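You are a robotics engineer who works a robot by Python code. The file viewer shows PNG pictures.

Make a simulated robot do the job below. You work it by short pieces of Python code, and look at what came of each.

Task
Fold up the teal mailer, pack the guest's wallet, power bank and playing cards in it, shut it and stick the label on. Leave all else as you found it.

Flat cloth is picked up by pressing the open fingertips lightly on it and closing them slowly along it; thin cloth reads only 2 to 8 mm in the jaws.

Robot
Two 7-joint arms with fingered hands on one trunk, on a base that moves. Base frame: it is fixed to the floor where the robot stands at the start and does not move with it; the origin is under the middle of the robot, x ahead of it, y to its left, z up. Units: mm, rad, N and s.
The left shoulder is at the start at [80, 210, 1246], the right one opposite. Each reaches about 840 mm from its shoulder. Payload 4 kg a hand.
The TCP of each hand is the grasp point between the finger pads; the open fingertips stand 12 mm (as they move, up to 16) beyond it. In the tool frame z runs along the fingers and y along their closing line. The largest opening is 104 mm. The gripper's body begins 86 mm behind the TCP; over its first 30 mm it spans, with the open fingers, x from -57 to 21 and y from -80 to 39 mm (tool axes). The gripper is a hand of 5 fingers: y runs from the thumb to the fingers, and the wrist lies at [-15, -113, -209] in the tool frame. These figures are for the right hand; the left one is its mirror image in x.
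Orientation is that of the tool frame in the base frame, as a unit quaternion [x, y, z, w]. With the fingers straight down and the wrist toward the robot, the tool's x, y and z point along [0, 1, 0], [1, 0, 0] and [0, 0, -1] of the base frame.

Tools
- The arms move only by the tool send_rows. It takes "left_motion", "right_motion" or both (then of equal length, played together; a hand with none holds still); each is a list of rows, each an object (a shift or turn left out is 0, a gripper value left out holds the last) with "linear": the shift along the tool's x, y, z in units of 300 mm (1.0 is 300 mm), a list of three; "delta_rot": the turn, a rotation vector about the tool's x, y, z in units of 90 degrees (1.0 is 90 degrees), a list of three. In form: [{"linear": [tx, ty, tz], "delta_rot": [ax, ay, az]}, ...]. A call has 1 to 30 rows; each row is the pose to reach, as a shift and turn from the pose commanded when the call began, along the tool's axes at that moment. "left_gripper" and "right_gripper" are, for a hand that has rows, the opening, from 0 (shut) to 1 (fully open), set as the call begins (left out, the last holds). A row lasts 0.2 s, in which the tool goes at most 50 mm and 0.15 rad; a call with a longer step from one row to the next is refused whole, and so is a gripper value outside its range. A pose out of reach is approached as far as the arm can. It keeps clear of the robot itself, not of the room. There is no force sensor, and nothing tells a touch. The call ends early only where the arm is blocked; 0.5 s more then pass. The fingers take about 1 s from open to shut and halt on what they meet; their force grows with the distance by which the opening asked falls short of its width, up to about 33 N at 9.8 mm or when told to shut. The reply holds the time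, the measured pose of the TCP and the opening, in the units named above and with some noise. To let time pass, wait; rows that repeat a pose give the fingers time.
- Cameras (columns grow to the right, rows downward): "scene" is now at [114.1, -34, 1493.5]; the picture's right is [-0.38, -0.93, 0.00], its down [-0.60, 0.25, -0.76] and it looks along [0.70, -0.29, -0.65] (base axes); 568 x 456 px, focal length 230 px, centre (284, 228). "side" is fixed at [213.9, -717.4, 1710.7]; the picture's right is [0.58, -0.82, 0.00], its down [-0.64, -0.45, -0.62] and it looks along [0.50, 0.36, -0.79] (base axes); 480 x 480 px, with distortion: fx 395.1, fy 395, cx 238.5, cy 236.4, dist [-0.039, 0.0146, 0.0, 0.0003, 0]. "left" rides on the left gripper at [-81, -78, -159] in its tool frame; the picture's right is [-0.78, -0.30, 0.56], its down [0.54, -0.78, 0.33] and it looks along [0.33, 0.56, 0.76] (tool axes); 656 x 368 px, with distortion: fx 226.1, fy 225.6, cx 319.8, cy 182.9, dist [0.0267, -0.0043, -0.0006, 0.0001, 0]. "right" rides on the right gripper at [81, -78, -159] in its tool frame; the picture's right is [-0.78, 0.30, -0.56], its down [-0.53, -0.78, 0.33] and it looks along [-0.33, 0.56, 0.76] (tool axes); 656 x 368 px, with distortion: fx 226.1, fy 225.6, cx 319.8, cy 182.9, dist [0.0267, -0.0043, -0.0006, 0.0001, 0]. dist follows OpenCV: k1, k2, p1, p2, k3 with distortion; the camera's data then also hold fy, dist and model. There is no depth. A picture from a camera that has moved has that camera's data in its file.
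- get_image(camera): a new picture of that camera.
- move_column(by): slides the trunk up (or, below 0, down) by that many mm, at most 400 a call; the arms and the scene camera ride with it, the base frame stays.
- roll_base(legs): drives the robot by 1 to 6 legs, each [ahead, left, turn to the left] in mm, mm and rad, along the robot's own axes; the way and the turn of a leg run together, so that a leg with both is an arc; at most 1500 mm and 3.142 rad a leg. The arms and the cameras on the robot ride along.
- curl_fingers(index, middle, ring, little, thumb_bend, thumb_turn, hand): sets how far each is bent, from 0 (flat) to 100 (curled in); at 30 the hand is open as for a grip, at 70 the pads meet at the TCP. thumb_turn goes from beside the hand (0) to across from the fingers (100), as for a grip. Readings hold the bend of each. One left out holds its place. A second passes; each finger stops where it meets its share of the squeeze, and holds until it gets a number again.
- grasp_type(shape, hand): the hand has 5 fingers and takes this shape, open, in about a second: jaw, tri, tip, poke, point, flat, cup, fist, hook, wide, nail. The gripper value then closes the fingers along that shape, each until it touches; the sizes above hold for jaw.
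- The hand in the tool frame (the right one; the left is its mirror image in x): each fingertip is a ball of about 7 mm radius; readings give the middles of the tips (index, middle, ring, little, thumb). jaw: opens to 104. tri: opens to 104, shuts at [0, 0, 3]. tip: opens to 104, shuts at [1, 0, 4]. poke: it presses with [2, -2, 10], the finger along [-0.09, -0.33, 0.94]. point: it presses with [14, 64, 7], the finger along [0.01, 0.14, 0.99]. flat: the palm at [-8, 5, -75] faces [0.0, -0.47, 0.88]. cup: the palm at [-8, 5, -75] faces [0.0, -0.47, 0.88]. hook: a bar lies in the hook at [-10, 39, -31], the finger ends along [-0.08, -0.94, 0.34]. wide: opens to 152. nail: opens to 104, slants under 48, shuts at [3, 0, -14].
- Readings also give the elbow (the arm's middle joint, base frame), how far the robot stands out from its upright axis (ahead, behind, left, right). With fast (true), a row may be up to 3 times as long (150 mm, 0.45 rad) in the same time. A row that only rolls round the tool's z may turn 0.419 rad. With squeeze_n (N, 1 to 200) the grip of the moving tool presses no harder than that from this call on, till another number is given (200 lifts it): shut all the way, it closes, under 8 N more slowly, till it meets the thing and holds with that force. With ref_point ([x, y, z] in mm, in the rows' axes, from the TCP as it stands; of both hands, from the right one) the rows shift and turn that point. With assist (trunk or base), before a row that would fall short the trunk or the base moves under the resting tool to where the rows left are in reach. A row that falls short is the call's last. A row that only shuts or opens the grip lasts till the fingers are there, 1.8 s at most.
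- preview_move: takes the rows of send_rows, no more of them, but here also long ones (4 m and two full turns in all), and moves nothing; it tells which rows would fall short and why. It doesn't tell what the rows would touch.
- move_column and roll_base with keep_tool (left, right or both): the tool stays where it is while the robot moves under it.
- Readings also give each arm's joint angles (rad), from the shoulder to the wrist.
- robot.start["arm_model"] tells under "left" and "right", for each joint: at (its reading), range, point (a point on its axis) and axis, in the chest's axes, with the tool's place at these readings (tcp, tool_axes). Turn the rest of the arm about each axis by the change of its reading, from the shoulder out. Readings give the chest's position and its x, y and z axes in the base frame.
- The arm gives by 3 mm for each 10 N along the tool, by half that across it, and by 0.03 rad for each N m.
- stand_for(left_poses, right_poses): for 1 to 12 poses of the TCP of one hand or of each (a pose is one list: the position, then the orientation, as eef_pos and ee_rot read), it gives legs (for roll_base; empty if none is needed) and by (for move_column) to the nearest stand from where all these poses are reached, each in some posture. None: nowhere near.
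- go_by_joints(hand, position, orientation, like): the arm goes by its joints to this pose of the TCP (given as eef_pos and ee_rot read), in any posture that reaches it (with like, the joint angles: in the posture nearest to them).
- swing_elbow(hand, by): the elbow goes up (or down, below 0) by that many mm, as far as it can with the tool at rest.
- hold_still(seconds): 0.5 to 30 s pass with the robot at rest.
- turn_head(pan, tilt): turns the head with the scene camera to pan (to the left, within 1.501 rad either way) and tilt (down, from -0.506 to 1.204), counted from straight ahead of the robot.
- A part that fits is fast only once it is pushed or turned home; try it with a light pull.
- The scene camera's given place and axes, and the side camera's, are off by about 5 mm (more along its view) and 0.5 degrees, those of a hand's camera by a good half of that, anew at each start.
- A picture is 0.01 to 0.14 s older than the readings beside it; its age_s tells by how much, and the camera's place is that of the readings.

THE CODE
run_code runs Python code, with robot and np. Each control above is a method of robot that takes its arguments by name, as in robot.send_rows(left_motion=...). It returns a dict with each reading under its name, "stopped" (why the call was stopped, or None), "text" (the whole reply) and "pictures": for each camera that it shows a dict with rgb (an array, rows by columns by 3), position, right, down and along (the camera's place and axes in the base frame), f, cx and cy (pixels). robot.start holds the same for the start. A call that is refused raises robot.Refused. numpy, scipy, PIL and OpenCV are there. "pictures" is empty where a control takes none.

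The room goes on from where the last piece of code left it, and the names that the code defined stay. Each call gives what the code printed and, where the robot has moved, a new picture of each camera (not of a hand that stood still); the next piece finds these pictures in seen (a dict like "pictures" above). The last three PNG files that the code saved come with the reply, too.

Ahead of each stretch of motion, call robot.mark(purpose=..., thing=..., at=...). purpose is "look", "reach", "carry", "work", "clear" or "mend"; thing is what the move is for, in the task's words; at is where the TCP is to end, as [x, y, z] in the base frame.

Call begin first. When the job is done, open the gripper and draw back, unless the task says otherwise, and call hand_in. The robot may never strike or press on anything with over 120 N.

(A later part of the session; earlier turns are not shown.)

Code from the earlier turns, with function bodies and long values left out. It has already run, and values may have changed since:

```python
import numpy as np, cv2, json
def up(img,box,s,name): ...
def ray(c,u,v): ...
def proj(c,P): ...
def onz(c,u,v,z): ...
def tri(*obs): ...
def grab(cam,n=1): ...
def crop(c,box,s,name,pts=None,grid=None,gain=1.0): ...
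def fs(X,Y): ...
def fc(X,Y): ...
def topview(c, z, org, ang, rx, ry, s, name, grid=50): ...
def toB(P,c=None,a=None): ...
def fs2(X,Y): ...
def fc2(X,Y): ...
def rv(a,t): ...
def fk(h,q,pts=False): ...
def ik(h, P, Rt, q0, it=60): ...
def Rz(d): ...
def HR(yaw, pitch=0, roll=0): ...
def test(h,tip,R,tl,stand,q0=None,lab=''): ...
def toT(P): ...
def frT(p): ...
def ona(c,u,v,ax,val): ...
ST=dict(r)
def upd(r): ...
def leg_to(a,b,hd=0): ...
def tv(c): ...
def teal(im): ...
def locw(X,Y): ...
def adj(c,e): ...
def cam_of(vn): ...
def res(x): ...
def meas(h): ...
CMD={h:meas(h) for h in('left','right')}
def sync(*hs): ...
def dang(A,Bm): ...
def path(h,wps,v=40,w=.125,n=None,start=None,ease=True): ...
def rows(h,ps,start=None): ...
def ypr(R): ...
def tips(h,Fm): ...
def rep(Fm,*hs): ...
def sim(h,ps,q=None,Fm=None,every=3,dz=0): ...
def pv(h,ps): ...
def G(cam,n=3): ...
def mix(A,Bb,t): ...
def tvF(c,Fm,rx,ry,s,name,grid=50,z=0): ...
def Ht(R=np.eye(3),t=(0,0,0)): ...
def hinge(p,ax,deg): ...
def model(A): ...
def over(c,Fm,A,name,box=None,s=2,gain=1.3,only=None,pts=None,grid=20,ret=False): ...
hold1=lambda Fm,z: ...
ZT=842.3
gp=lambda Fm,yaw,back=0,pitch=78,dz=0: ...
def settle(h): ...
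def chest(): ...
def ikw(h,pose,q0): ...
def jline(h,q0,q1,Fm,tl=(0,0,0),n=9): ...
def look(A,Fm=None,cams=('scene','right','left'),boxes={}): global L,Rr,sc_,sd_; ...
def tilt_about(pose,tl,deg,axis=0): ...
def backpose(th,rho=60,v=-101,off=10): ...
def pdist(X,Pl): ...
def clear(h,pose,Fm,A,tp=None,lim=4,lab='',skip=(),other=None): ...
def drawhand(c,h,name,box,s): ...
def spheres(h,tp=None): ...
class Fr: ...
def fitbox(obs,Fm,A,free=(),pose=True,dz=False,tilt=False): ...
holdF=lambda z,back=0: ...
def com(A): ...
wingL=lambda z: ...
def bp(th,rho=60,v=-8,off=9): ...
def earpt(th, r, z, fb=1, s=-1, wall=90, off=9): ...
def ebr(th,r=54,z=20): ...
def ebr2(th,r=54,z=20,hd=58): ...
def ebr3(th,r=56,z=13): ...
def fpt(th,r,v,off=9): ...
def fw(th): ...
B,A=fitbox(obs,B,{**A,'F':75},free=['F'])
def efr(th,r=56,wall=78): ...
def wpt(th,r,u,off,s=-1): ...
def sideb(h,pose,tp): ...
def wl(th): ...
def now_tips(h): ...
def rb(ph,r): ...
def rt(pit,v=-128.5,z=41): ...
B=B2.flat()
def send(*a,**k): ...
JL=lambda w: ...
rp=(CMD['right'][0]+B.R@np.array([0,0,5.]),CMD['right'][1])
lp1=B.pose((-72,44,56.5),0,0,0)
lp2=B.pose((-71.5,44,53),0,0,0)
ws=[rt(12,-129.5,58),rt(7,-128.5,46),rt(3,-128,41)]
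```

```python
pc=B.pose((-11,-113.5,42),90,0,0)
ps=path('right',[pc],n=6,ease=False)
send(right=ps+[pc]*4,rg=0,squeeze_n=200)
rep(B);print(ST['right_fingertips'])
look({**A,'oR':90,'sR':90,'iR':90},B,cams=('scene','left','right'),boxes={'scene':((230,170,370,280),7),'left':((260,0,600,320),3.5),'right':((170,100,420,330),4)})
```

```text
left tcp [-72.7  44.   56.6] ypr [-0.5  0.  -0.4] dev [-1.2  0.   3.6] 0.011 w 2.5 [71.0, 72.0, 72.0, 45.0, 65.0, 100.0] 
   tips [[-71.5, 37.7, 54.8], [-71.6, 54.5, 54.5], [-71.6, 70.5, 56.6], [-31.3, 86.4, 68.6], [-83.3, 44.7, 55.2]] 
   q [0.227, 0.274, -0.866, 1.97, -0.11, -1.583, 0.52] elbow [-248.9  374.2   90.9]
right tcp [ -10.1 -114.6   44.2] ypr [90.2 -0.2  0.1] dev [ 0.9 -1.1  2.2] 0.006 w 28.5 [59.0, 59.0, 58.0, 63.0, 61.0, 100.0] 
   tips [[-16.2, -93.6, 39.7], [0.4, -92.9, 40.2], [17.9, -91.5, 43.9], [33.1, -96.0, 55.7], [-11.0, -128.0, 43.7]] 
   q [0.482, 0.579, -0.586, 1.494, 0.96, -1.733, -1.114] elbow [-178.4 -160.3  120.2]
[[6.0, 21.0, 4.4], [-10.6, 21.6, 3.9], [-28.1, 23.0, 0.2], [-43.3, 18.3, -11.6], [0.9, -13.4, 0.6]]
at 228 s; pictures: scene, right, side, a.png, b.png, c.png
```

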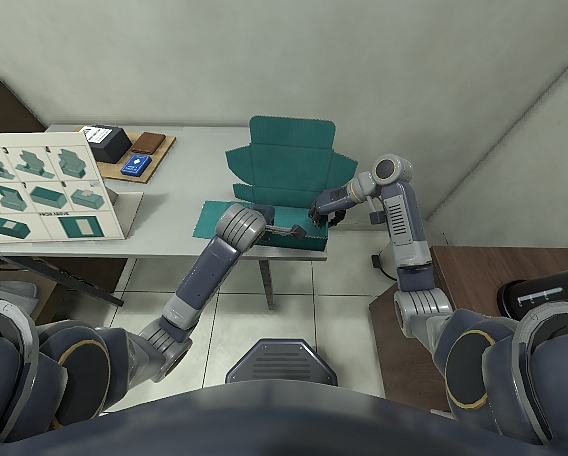

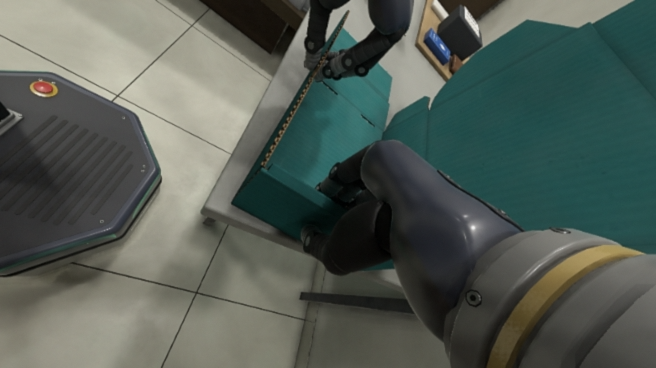

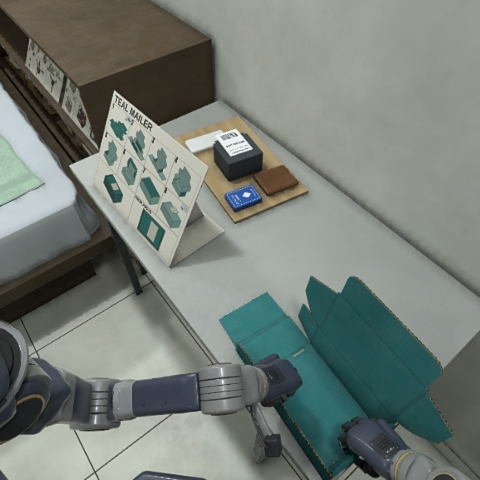

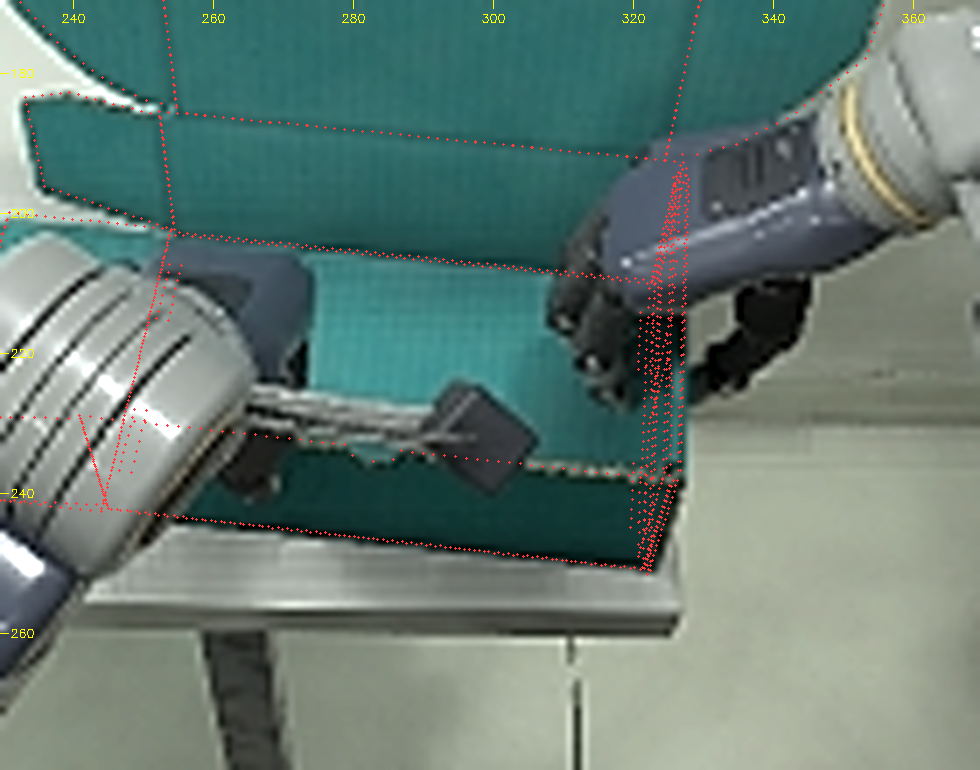

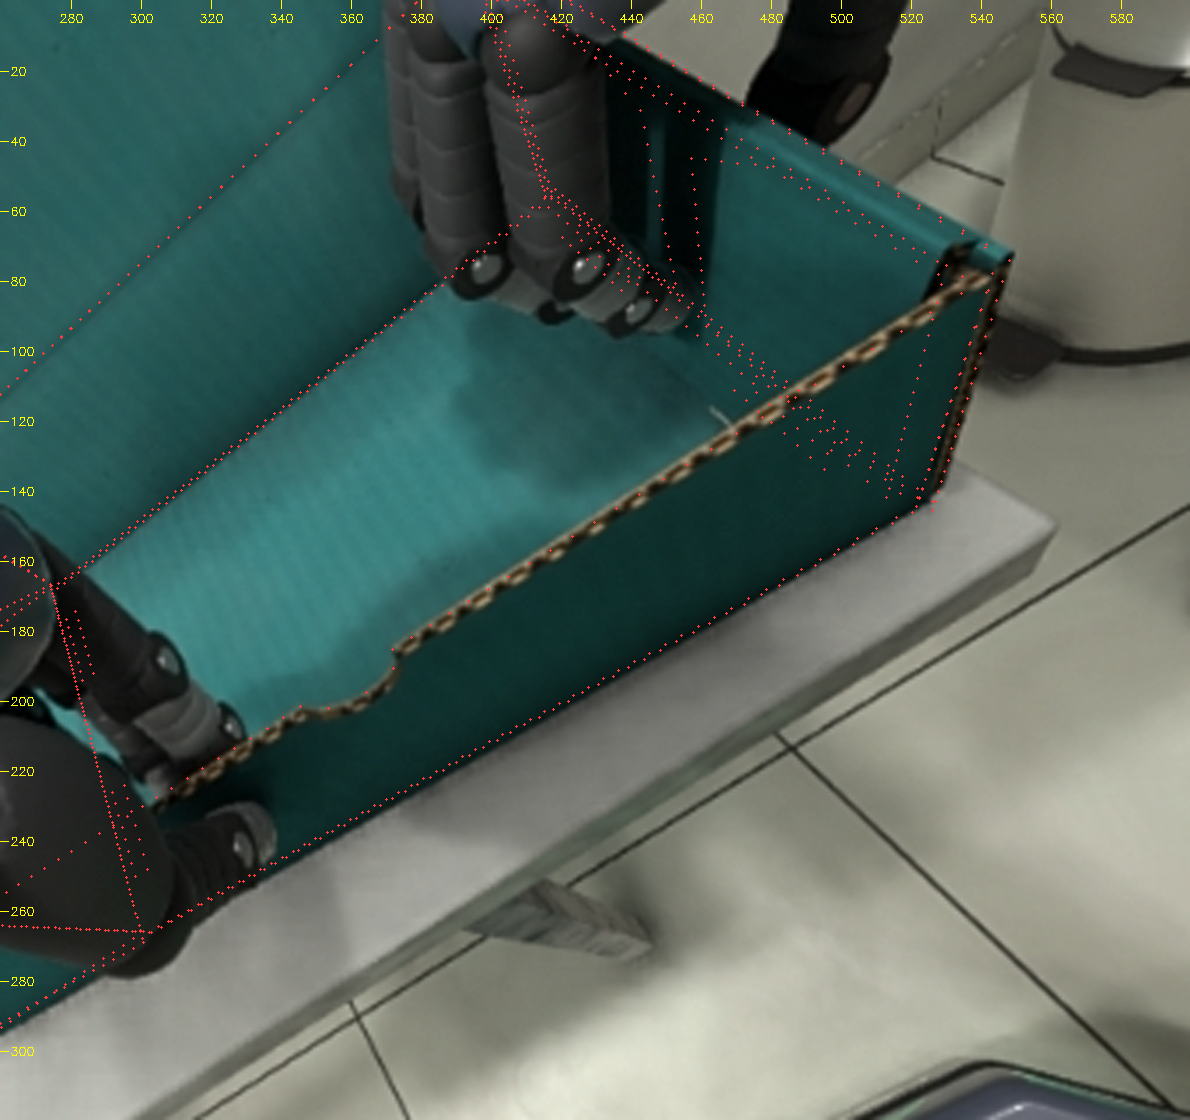

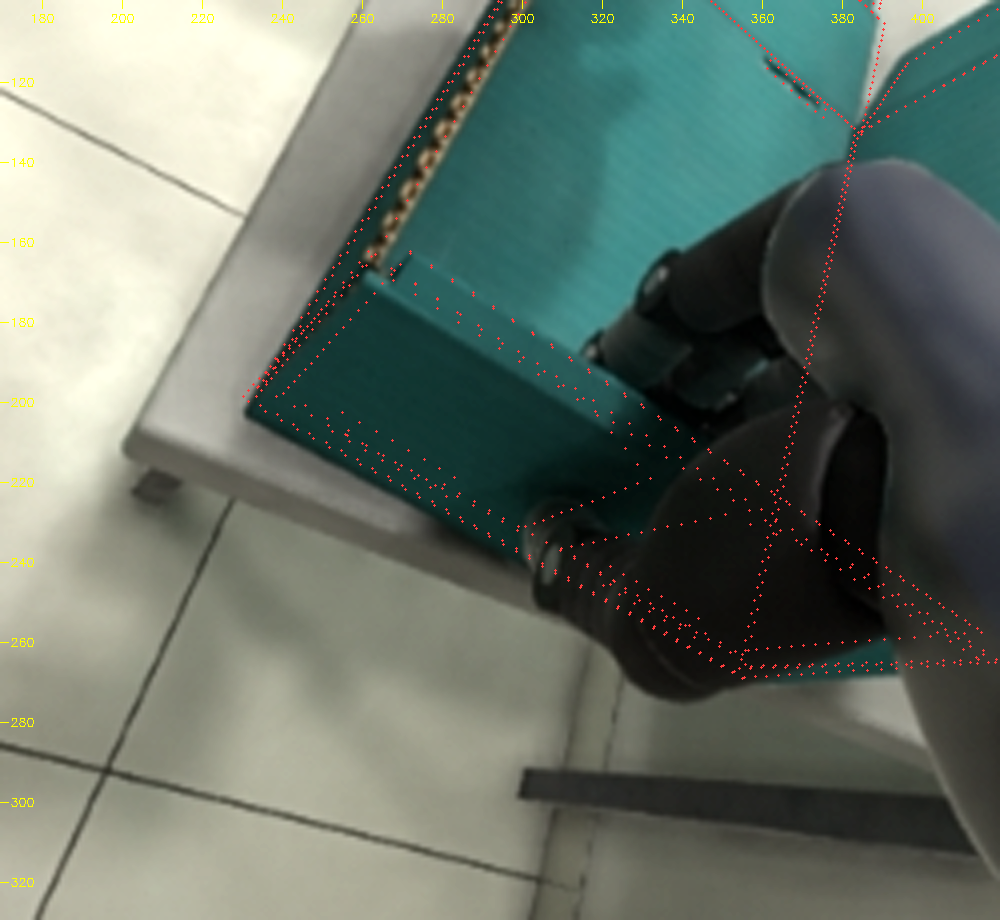

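```python
print(now_tips('right').round(1))
L=G('left',5);sd_=G('side',5)
over(L,B,None,'a.png',box=(380,0,570,160),s=7,gain=2.2)
over(sd_,B,None,'b.png',box=(290,380,420,480),s=8,gain=1.6)
```

```text
[[  5.   13.4  -0.7]
 [-10.7  14.5  -0.7]
 [-28.1  19.5  -3.7]
 [-43.4  14.  -15.7]
 [  1.  -12.   -3.7]]
at 228 s; pictures: scene, side, a.png, b.png
```

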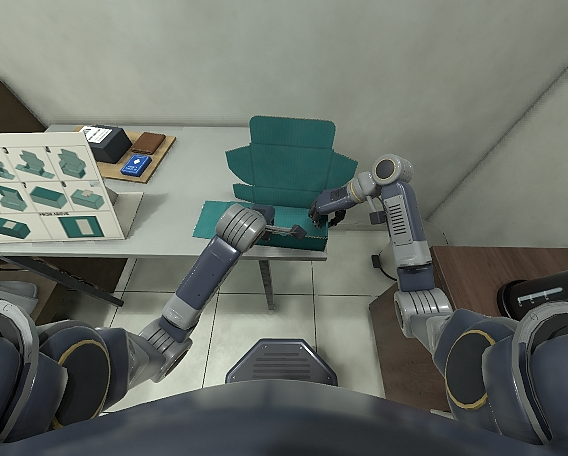

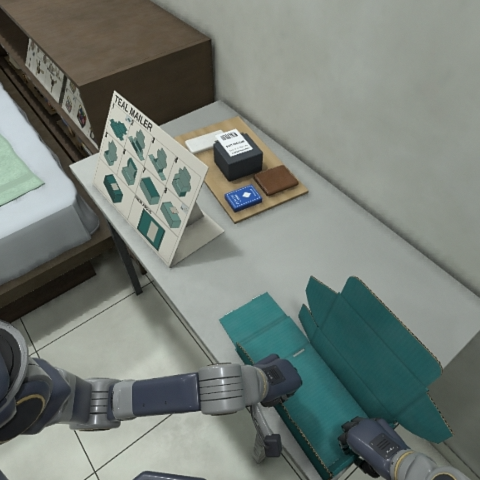

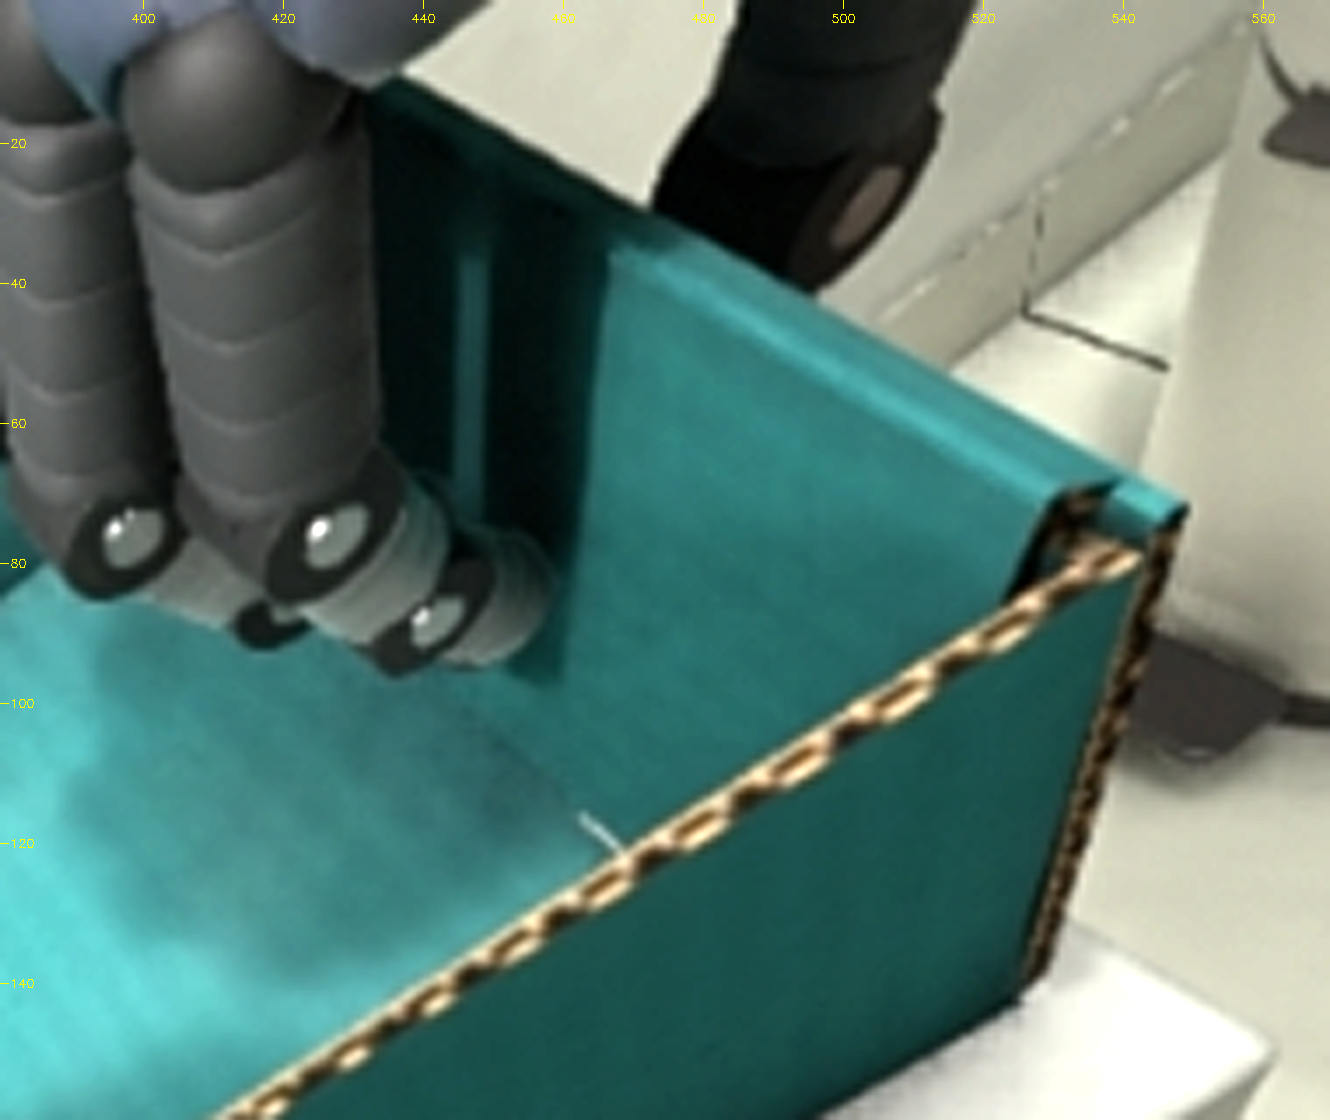

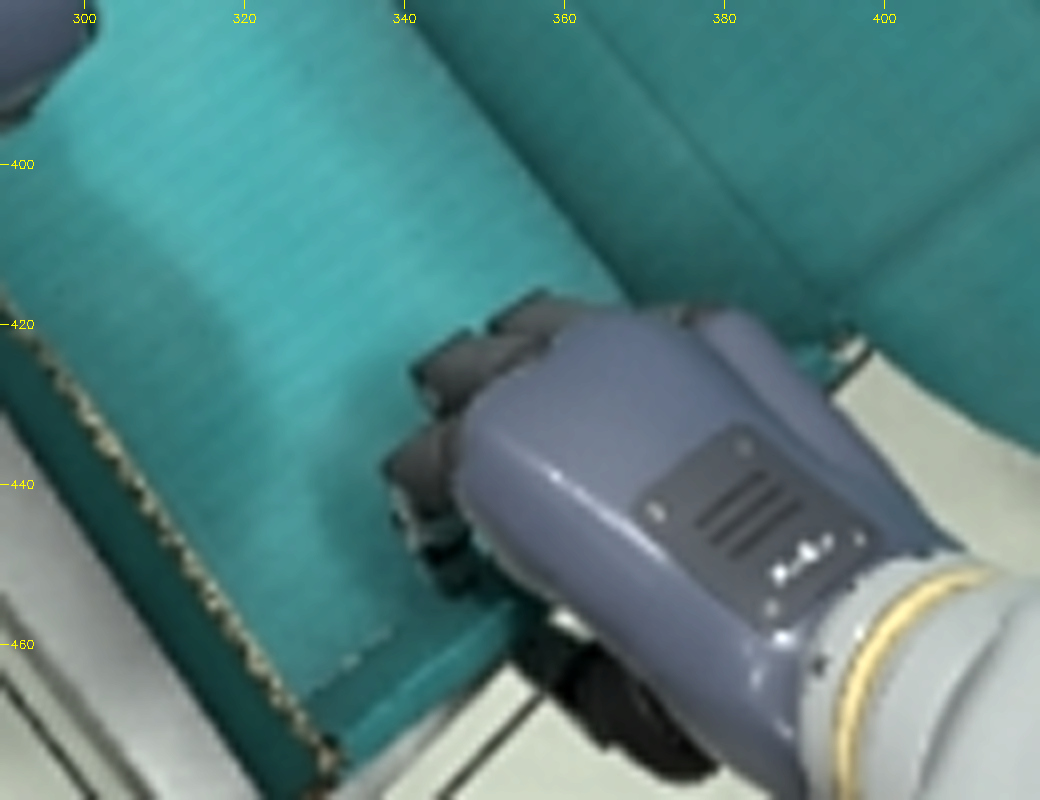

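```python
print(B.l(onz(L,462.7,116,ZT+.5)),B.l(onz(L,468,121,ZT+.5)),B.l(onz(L,447,100.5,ZT+2)),B.l(onz(sd_,333,462,ZT+.5)))
W=CMD['right'][0]+now_tips('right')@CMD['right'][1].T;print(B.l(W))
over(L,B,None,'a.png',box=(380,0,570,160),s=7,gain=2.2,pts=W)
```

```text
[ -25.9 -101.8    0.5] [ -33.3 -101.7    0.5] [  -2.4 -102.     2. ] [ -40.3 -101.7    0.5]
[[ -16.  -100.1   42.7]
 [  -0.3  -99.    42.7]
 [  17.1  -94.    45.7]
 [  32.4  -99.5   57.7]
 [ -12.  -125.5   45.7]]
at 228 s; pictures: scene, side, a.png
```

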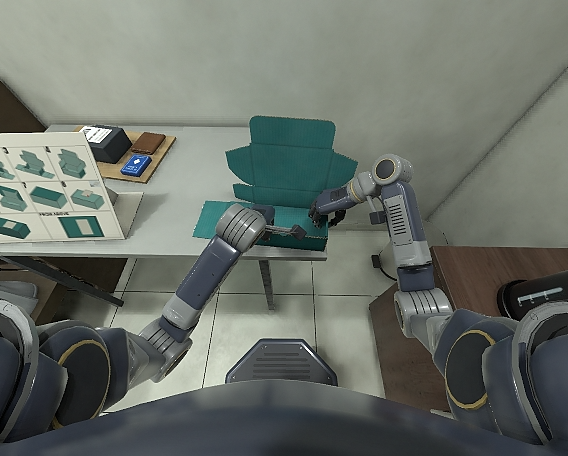

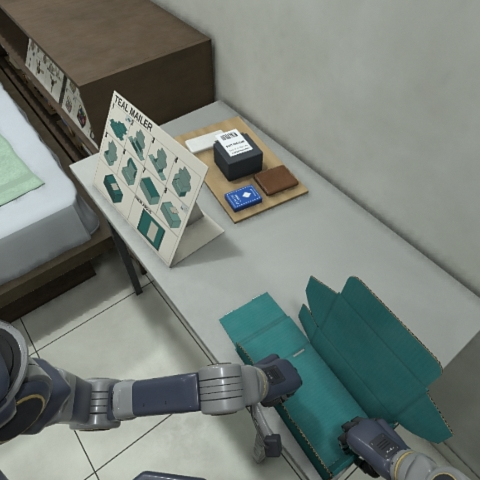

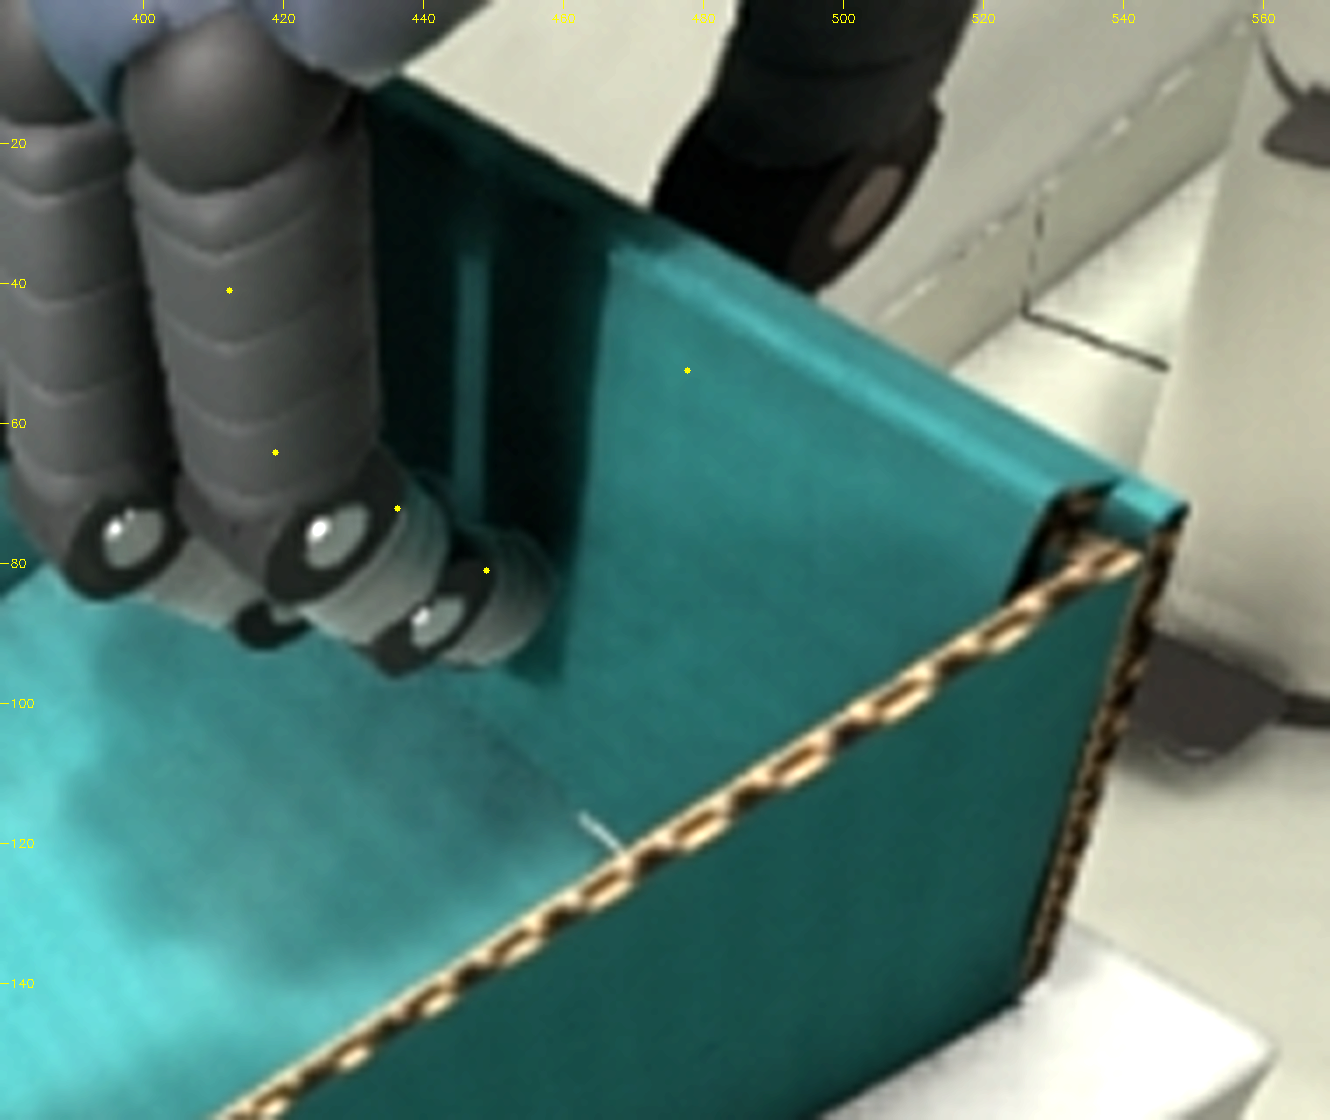

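```python
pc=B.pose((-11,-113.5,44),90,3,0)
send(right=path('right',[pc],n=2,ease=False)+[pc]*3)
rep(B);print(ST['right_fingertips'])
L=G('left',5)
over(L,B,None,'a.png',box=(380,0,570,160),s=7,gain=2.2,pts=B.w([[-25,-108.5,0],[-57,-108.5,0],[-25,-102,0]]))
```

```text
left tcp [-72.9  44.4  56.5] ypr [-0.5 -0.  -0.3] dev [-1.4  0.4  3.5] 0.010 w 2.5 [71.0, 72.0, 72.0, 45.0, 65.0, 100.0] 
   tips [[-71.6, 38.1, 54.7], [-71.8, 54.9, 54.5], [-72.1, 72.0, 56.1], [-31.4, 86.7, 68.6], [-83.5, 45.1, 55.1]] 
   q [0.229, 0.271, -0.866, 1.972, -0.113, -1.583, 0.52] elbow [-248.9  374.2   90.9]
right tcp [ -10.1 -115.4   45.9] ypr [90.   3.   0.1] dev [ 0.9 -1.9  1.9] 0.002 w 10.8 [67.0, 67.0, 66.0, 67.0, 67.0, 100.0] 
   tips [[-16.0, -103.4, 42.4], [0.3, -102.9, 43.4], [17.5, -101.5, 47.3], [33.3, -103.7, 57.8], [-11.3, -121.9, 44.2]] 
   q [0.496, 0.569, -0.562, 1.484, 0.998, -1.726, -1.143] elbow [-183.1 -157.5  120.1]
[[5.9, 11.8, 4.1], [-10.4, 12.4, 3.1], [-27.6, 14.0, -0.7], [-43.4, 12.3, -11.4], [1.2, -6.6, 1.4]]
at 230 s; pictures: scene, right, side, a.png
```

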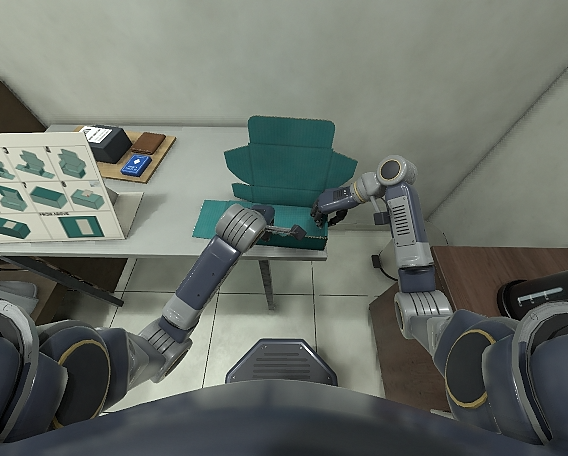

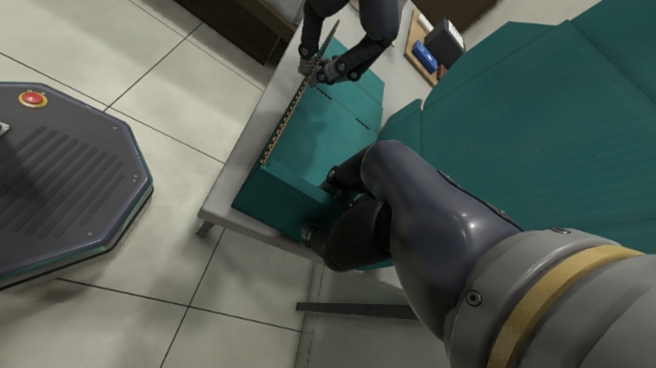

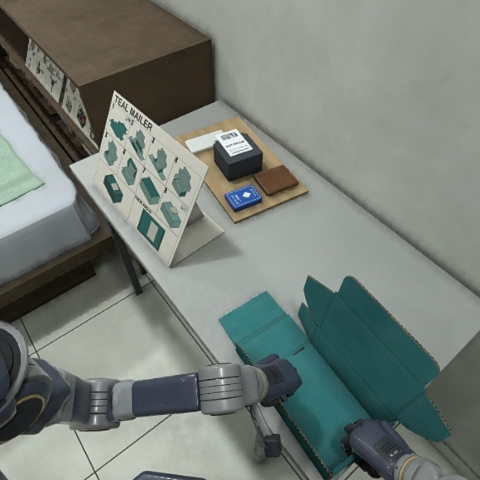

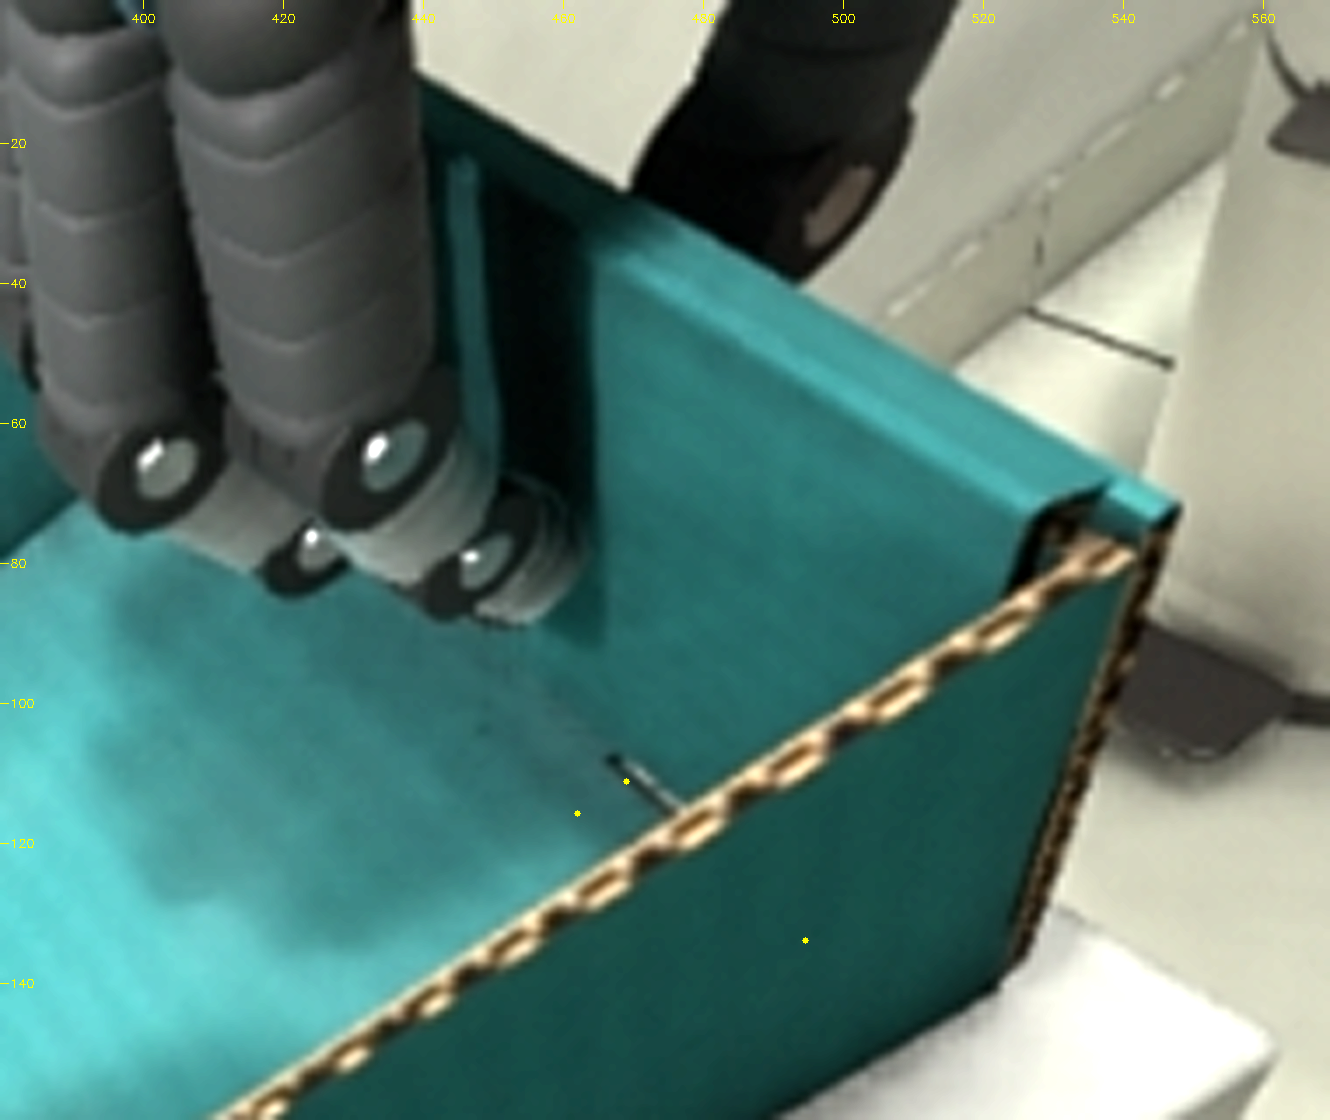

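```python
pc=B.pose((-11,-113.5,36),90,-1,0)
send(right=path('right',[pc],n=3,ease=False)+[pc])
rep(B);print(ST['right_fingertips'])
L=G('left',5)
over(L,B,None,'a.png',box=(380,0,570,160),s=7,gain=2.2,pts=B.w([[-25,-108.5,0],[-57,-108.5,0],[-25,-102,0]]))
```

```text
left tcp [-72.5  45.9  55.3] ypr [-0.6  0.1 -0.3] dev [-1.   1.9  2.3] 0.012 w 2.5 [71.0, 72.0, 72.0, 45.0, 65.0, 100.0] 
   tips [[-71.3, 39.5, 53.5], [-70.8, 55.6, 53.2], [-71.9, 72.7, 55.4], [-31.0, 88.1, 67.4], [-83.1, 46.6, 53.9]] 
   q [0.229, 0.274, -0.864, 1.969, -0.112, -1.58, 0.52] elbow [-250.7  372.9   89.1]
right tcp [  -9.8 -117.    42.7] ypr [90.4 -0.7  0.1] dev [ 1.2 -3.5  6.7] 0.008 w 9.9 [68.0, 68.0, 67.0, 68.0, 67.0, 100.0] 
   tips [[-12.0, -107.6, 39.3], [1.4, -105.6, 39.7], [16.8, -103.8, 42.4], [33.6, -104.0, 53.9], [-10.3, -123.9, 42.7]] 
   q [0.48, 0.581, -0.588, 1.489, 0.949, -1.733, -1.115] elbow [-179.6 -156.7  121.5]
[[2.2, 9.5, 3.3], [-11.3, 11.4, 2.8], [-26.7, 13.1, 0.1], [-43.4, 12.6, -11.4], [0.6, -6.9, 0.1]]
at 231 s; pictures: scene, right, side, a.png
```

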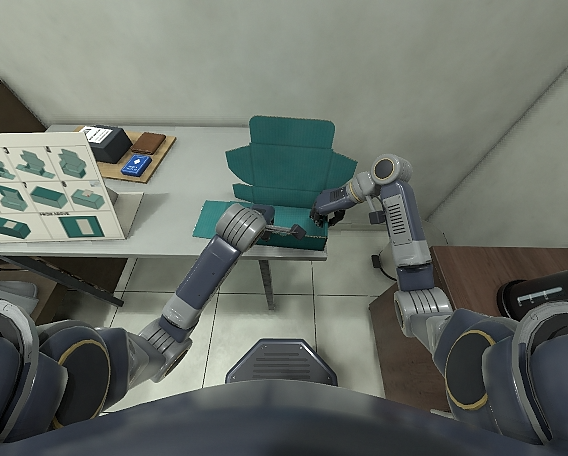

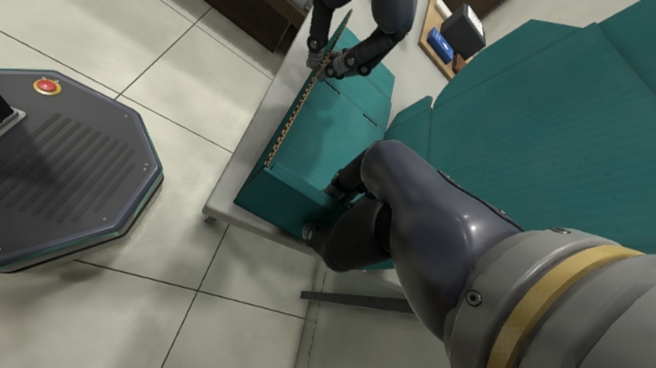

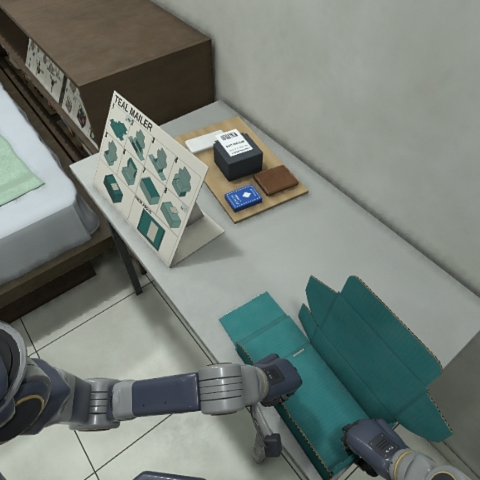

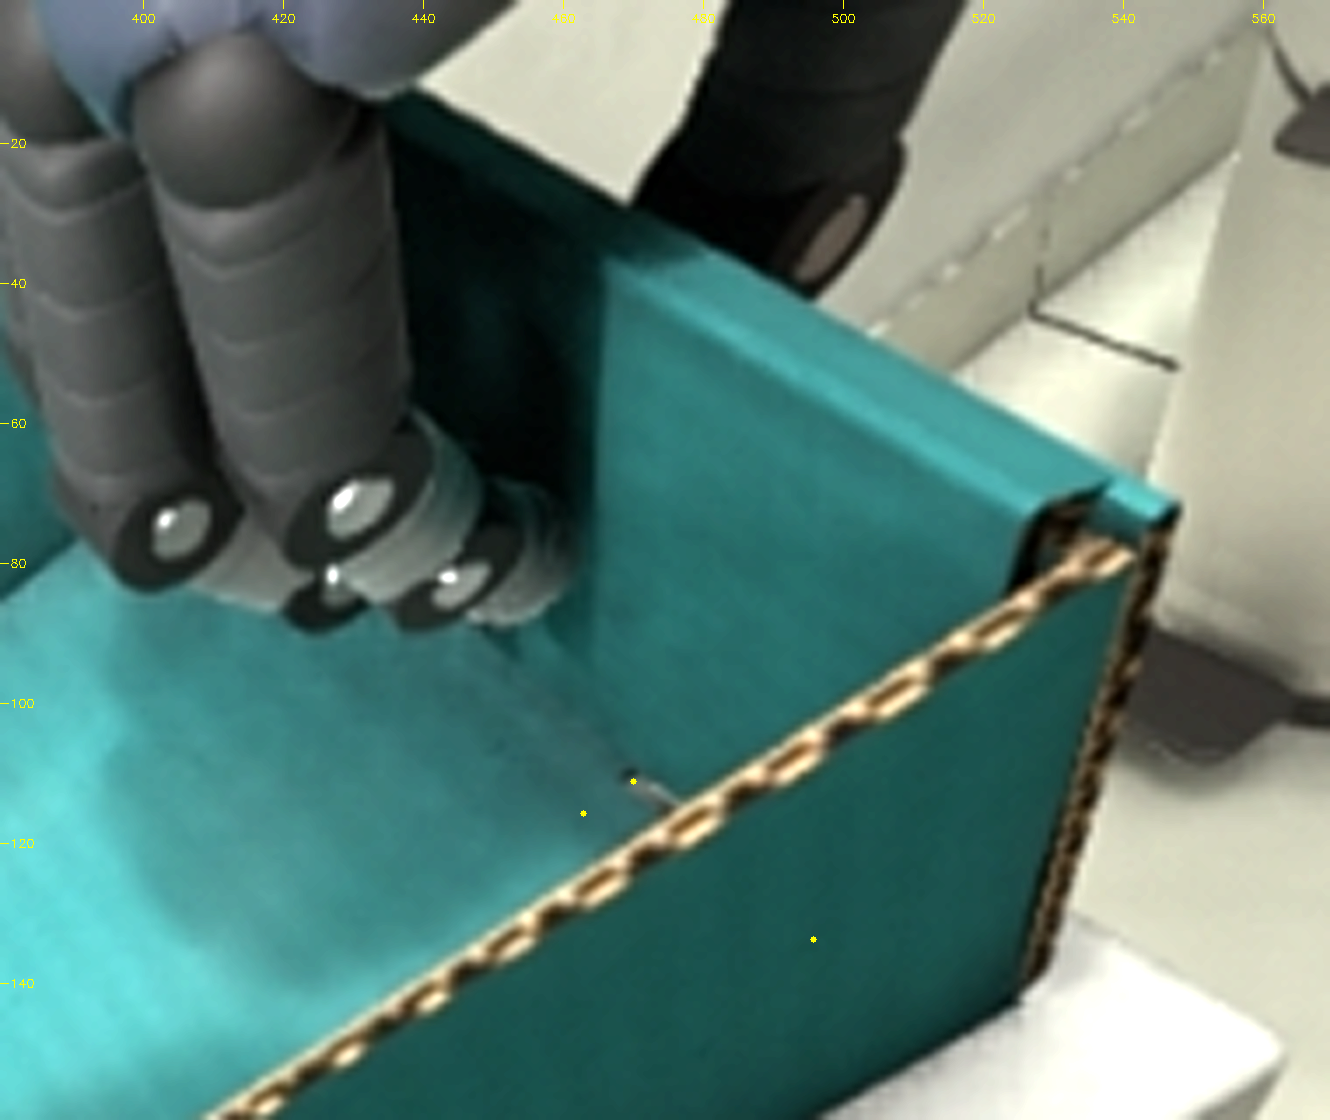

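```python
print([l for l in ST['text'].split('\n') if not l.startswith(('left_','right_'))])
pc=B.pose((-11,-113.5,42),90,0,0)
robot.mark(purpose='clear',thing='teal mailer',at=pc[0].tolist())
r=send(right=[pc]*4,rg=0.3)
print([l for l in r['text'].split('\n') if not l.startswith(('left_','right_'))])
rep(B);print(ST['right_fingertips'])
look({**A,'oR':90,'sR':90,'iR':90},B,cams=('scene','left','right'),boxes={'scene':((230,170,370,280),7),'left':((380,0,570,160),7),'right':((170,100,420,330),4)})
```

```text
['t: 231.1', "right joints allow a turn about the tool's z of: [2.443, -2.269]", 'trunk travel left (down, up): [-598.0, 242.0]', 'robot x, y, heading: [26.0, -571.6, -0.275]', 'stands out: [537.0, 270.0, 308.0, 350.0]', 'chest position: [26.4, -575.1, 1222.5]', 'chest axes: [[0.9632, -0.2687, -0.0008], [0.2687, 0.9632, 0.0006], [0.0006, -0.0008, 1.0]]', 'head pan, tilt: [0.0, 1.0]']
['t: 232.4', "right joints allow a turn about the tool's z of: [2.443, -2.269]", 'trunk travel left (down, up): [-598.0, 242.0]', 'robot x, y, heading: [26.0, -571.6, -0.275]', 'stands out: [537.0, 270.0, 309.0, 349.0]', 'chest position: [26.5, -575.6, 1222.6]', 'chest axes: [[0.9633, -0.2685, -0.0015], [0.2685, 0.9633, 0.0002], [0.0013, -0.0006, 1.0]]', 'head pan, tilt: [0.0, 1.0]']
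left tcp [-72.8  46.   55.3] ypr [-0.6  0.1 -0.3] dev [-1.3  2.   2.3] 0.012 w 2.5 [71.0, 72.0, 72.0, 45.0, 65.0, 100.0] 
   tips [[-71.5, 39.7, 53.5], [-71.1, 55.8, 53.2], [-72.2, 72.8, 55.4], [-31.3, 88.2, 67.4], [-83.4, 46.7, 53.9]] 
   q [0.227, 0.272, -0.866, 1.97, -0.112, -1.583, 0.52] elbow [-253.9  371.3   87. ]
right tcp [  -9.7 -115.4   45.1] ypr [89.9 -0.2  0.1] dev [ 1.3 -1.9  3.1] 0.005 w 45.9 [50.0, 53.0, 52.0, 53.0, 55.0, 100.0] 
   tips [[-13.9, -81.5, 42.1], [1.4, -85.4, 40.8], [18.7, -84.6, 44.5], [34.0, -83.4, 56.8], [-9.8, -146.0, 42.1]] 
   q [0.48, 0.579, -0.581, 1.496, 0.956, -1.735, -1.11] elbow [-178.3 -157.3  118.4]
[[4.2, 33.9, 2.9], [-11.1, 30.0, 4.2], [-28.4, 30.8, 0.4], [-43.6, 32.0, -11.9], [0.0, -30.6, 3.1]]
at 233 s; pictures: scene, right, side, a.png, b.png, c.png
```

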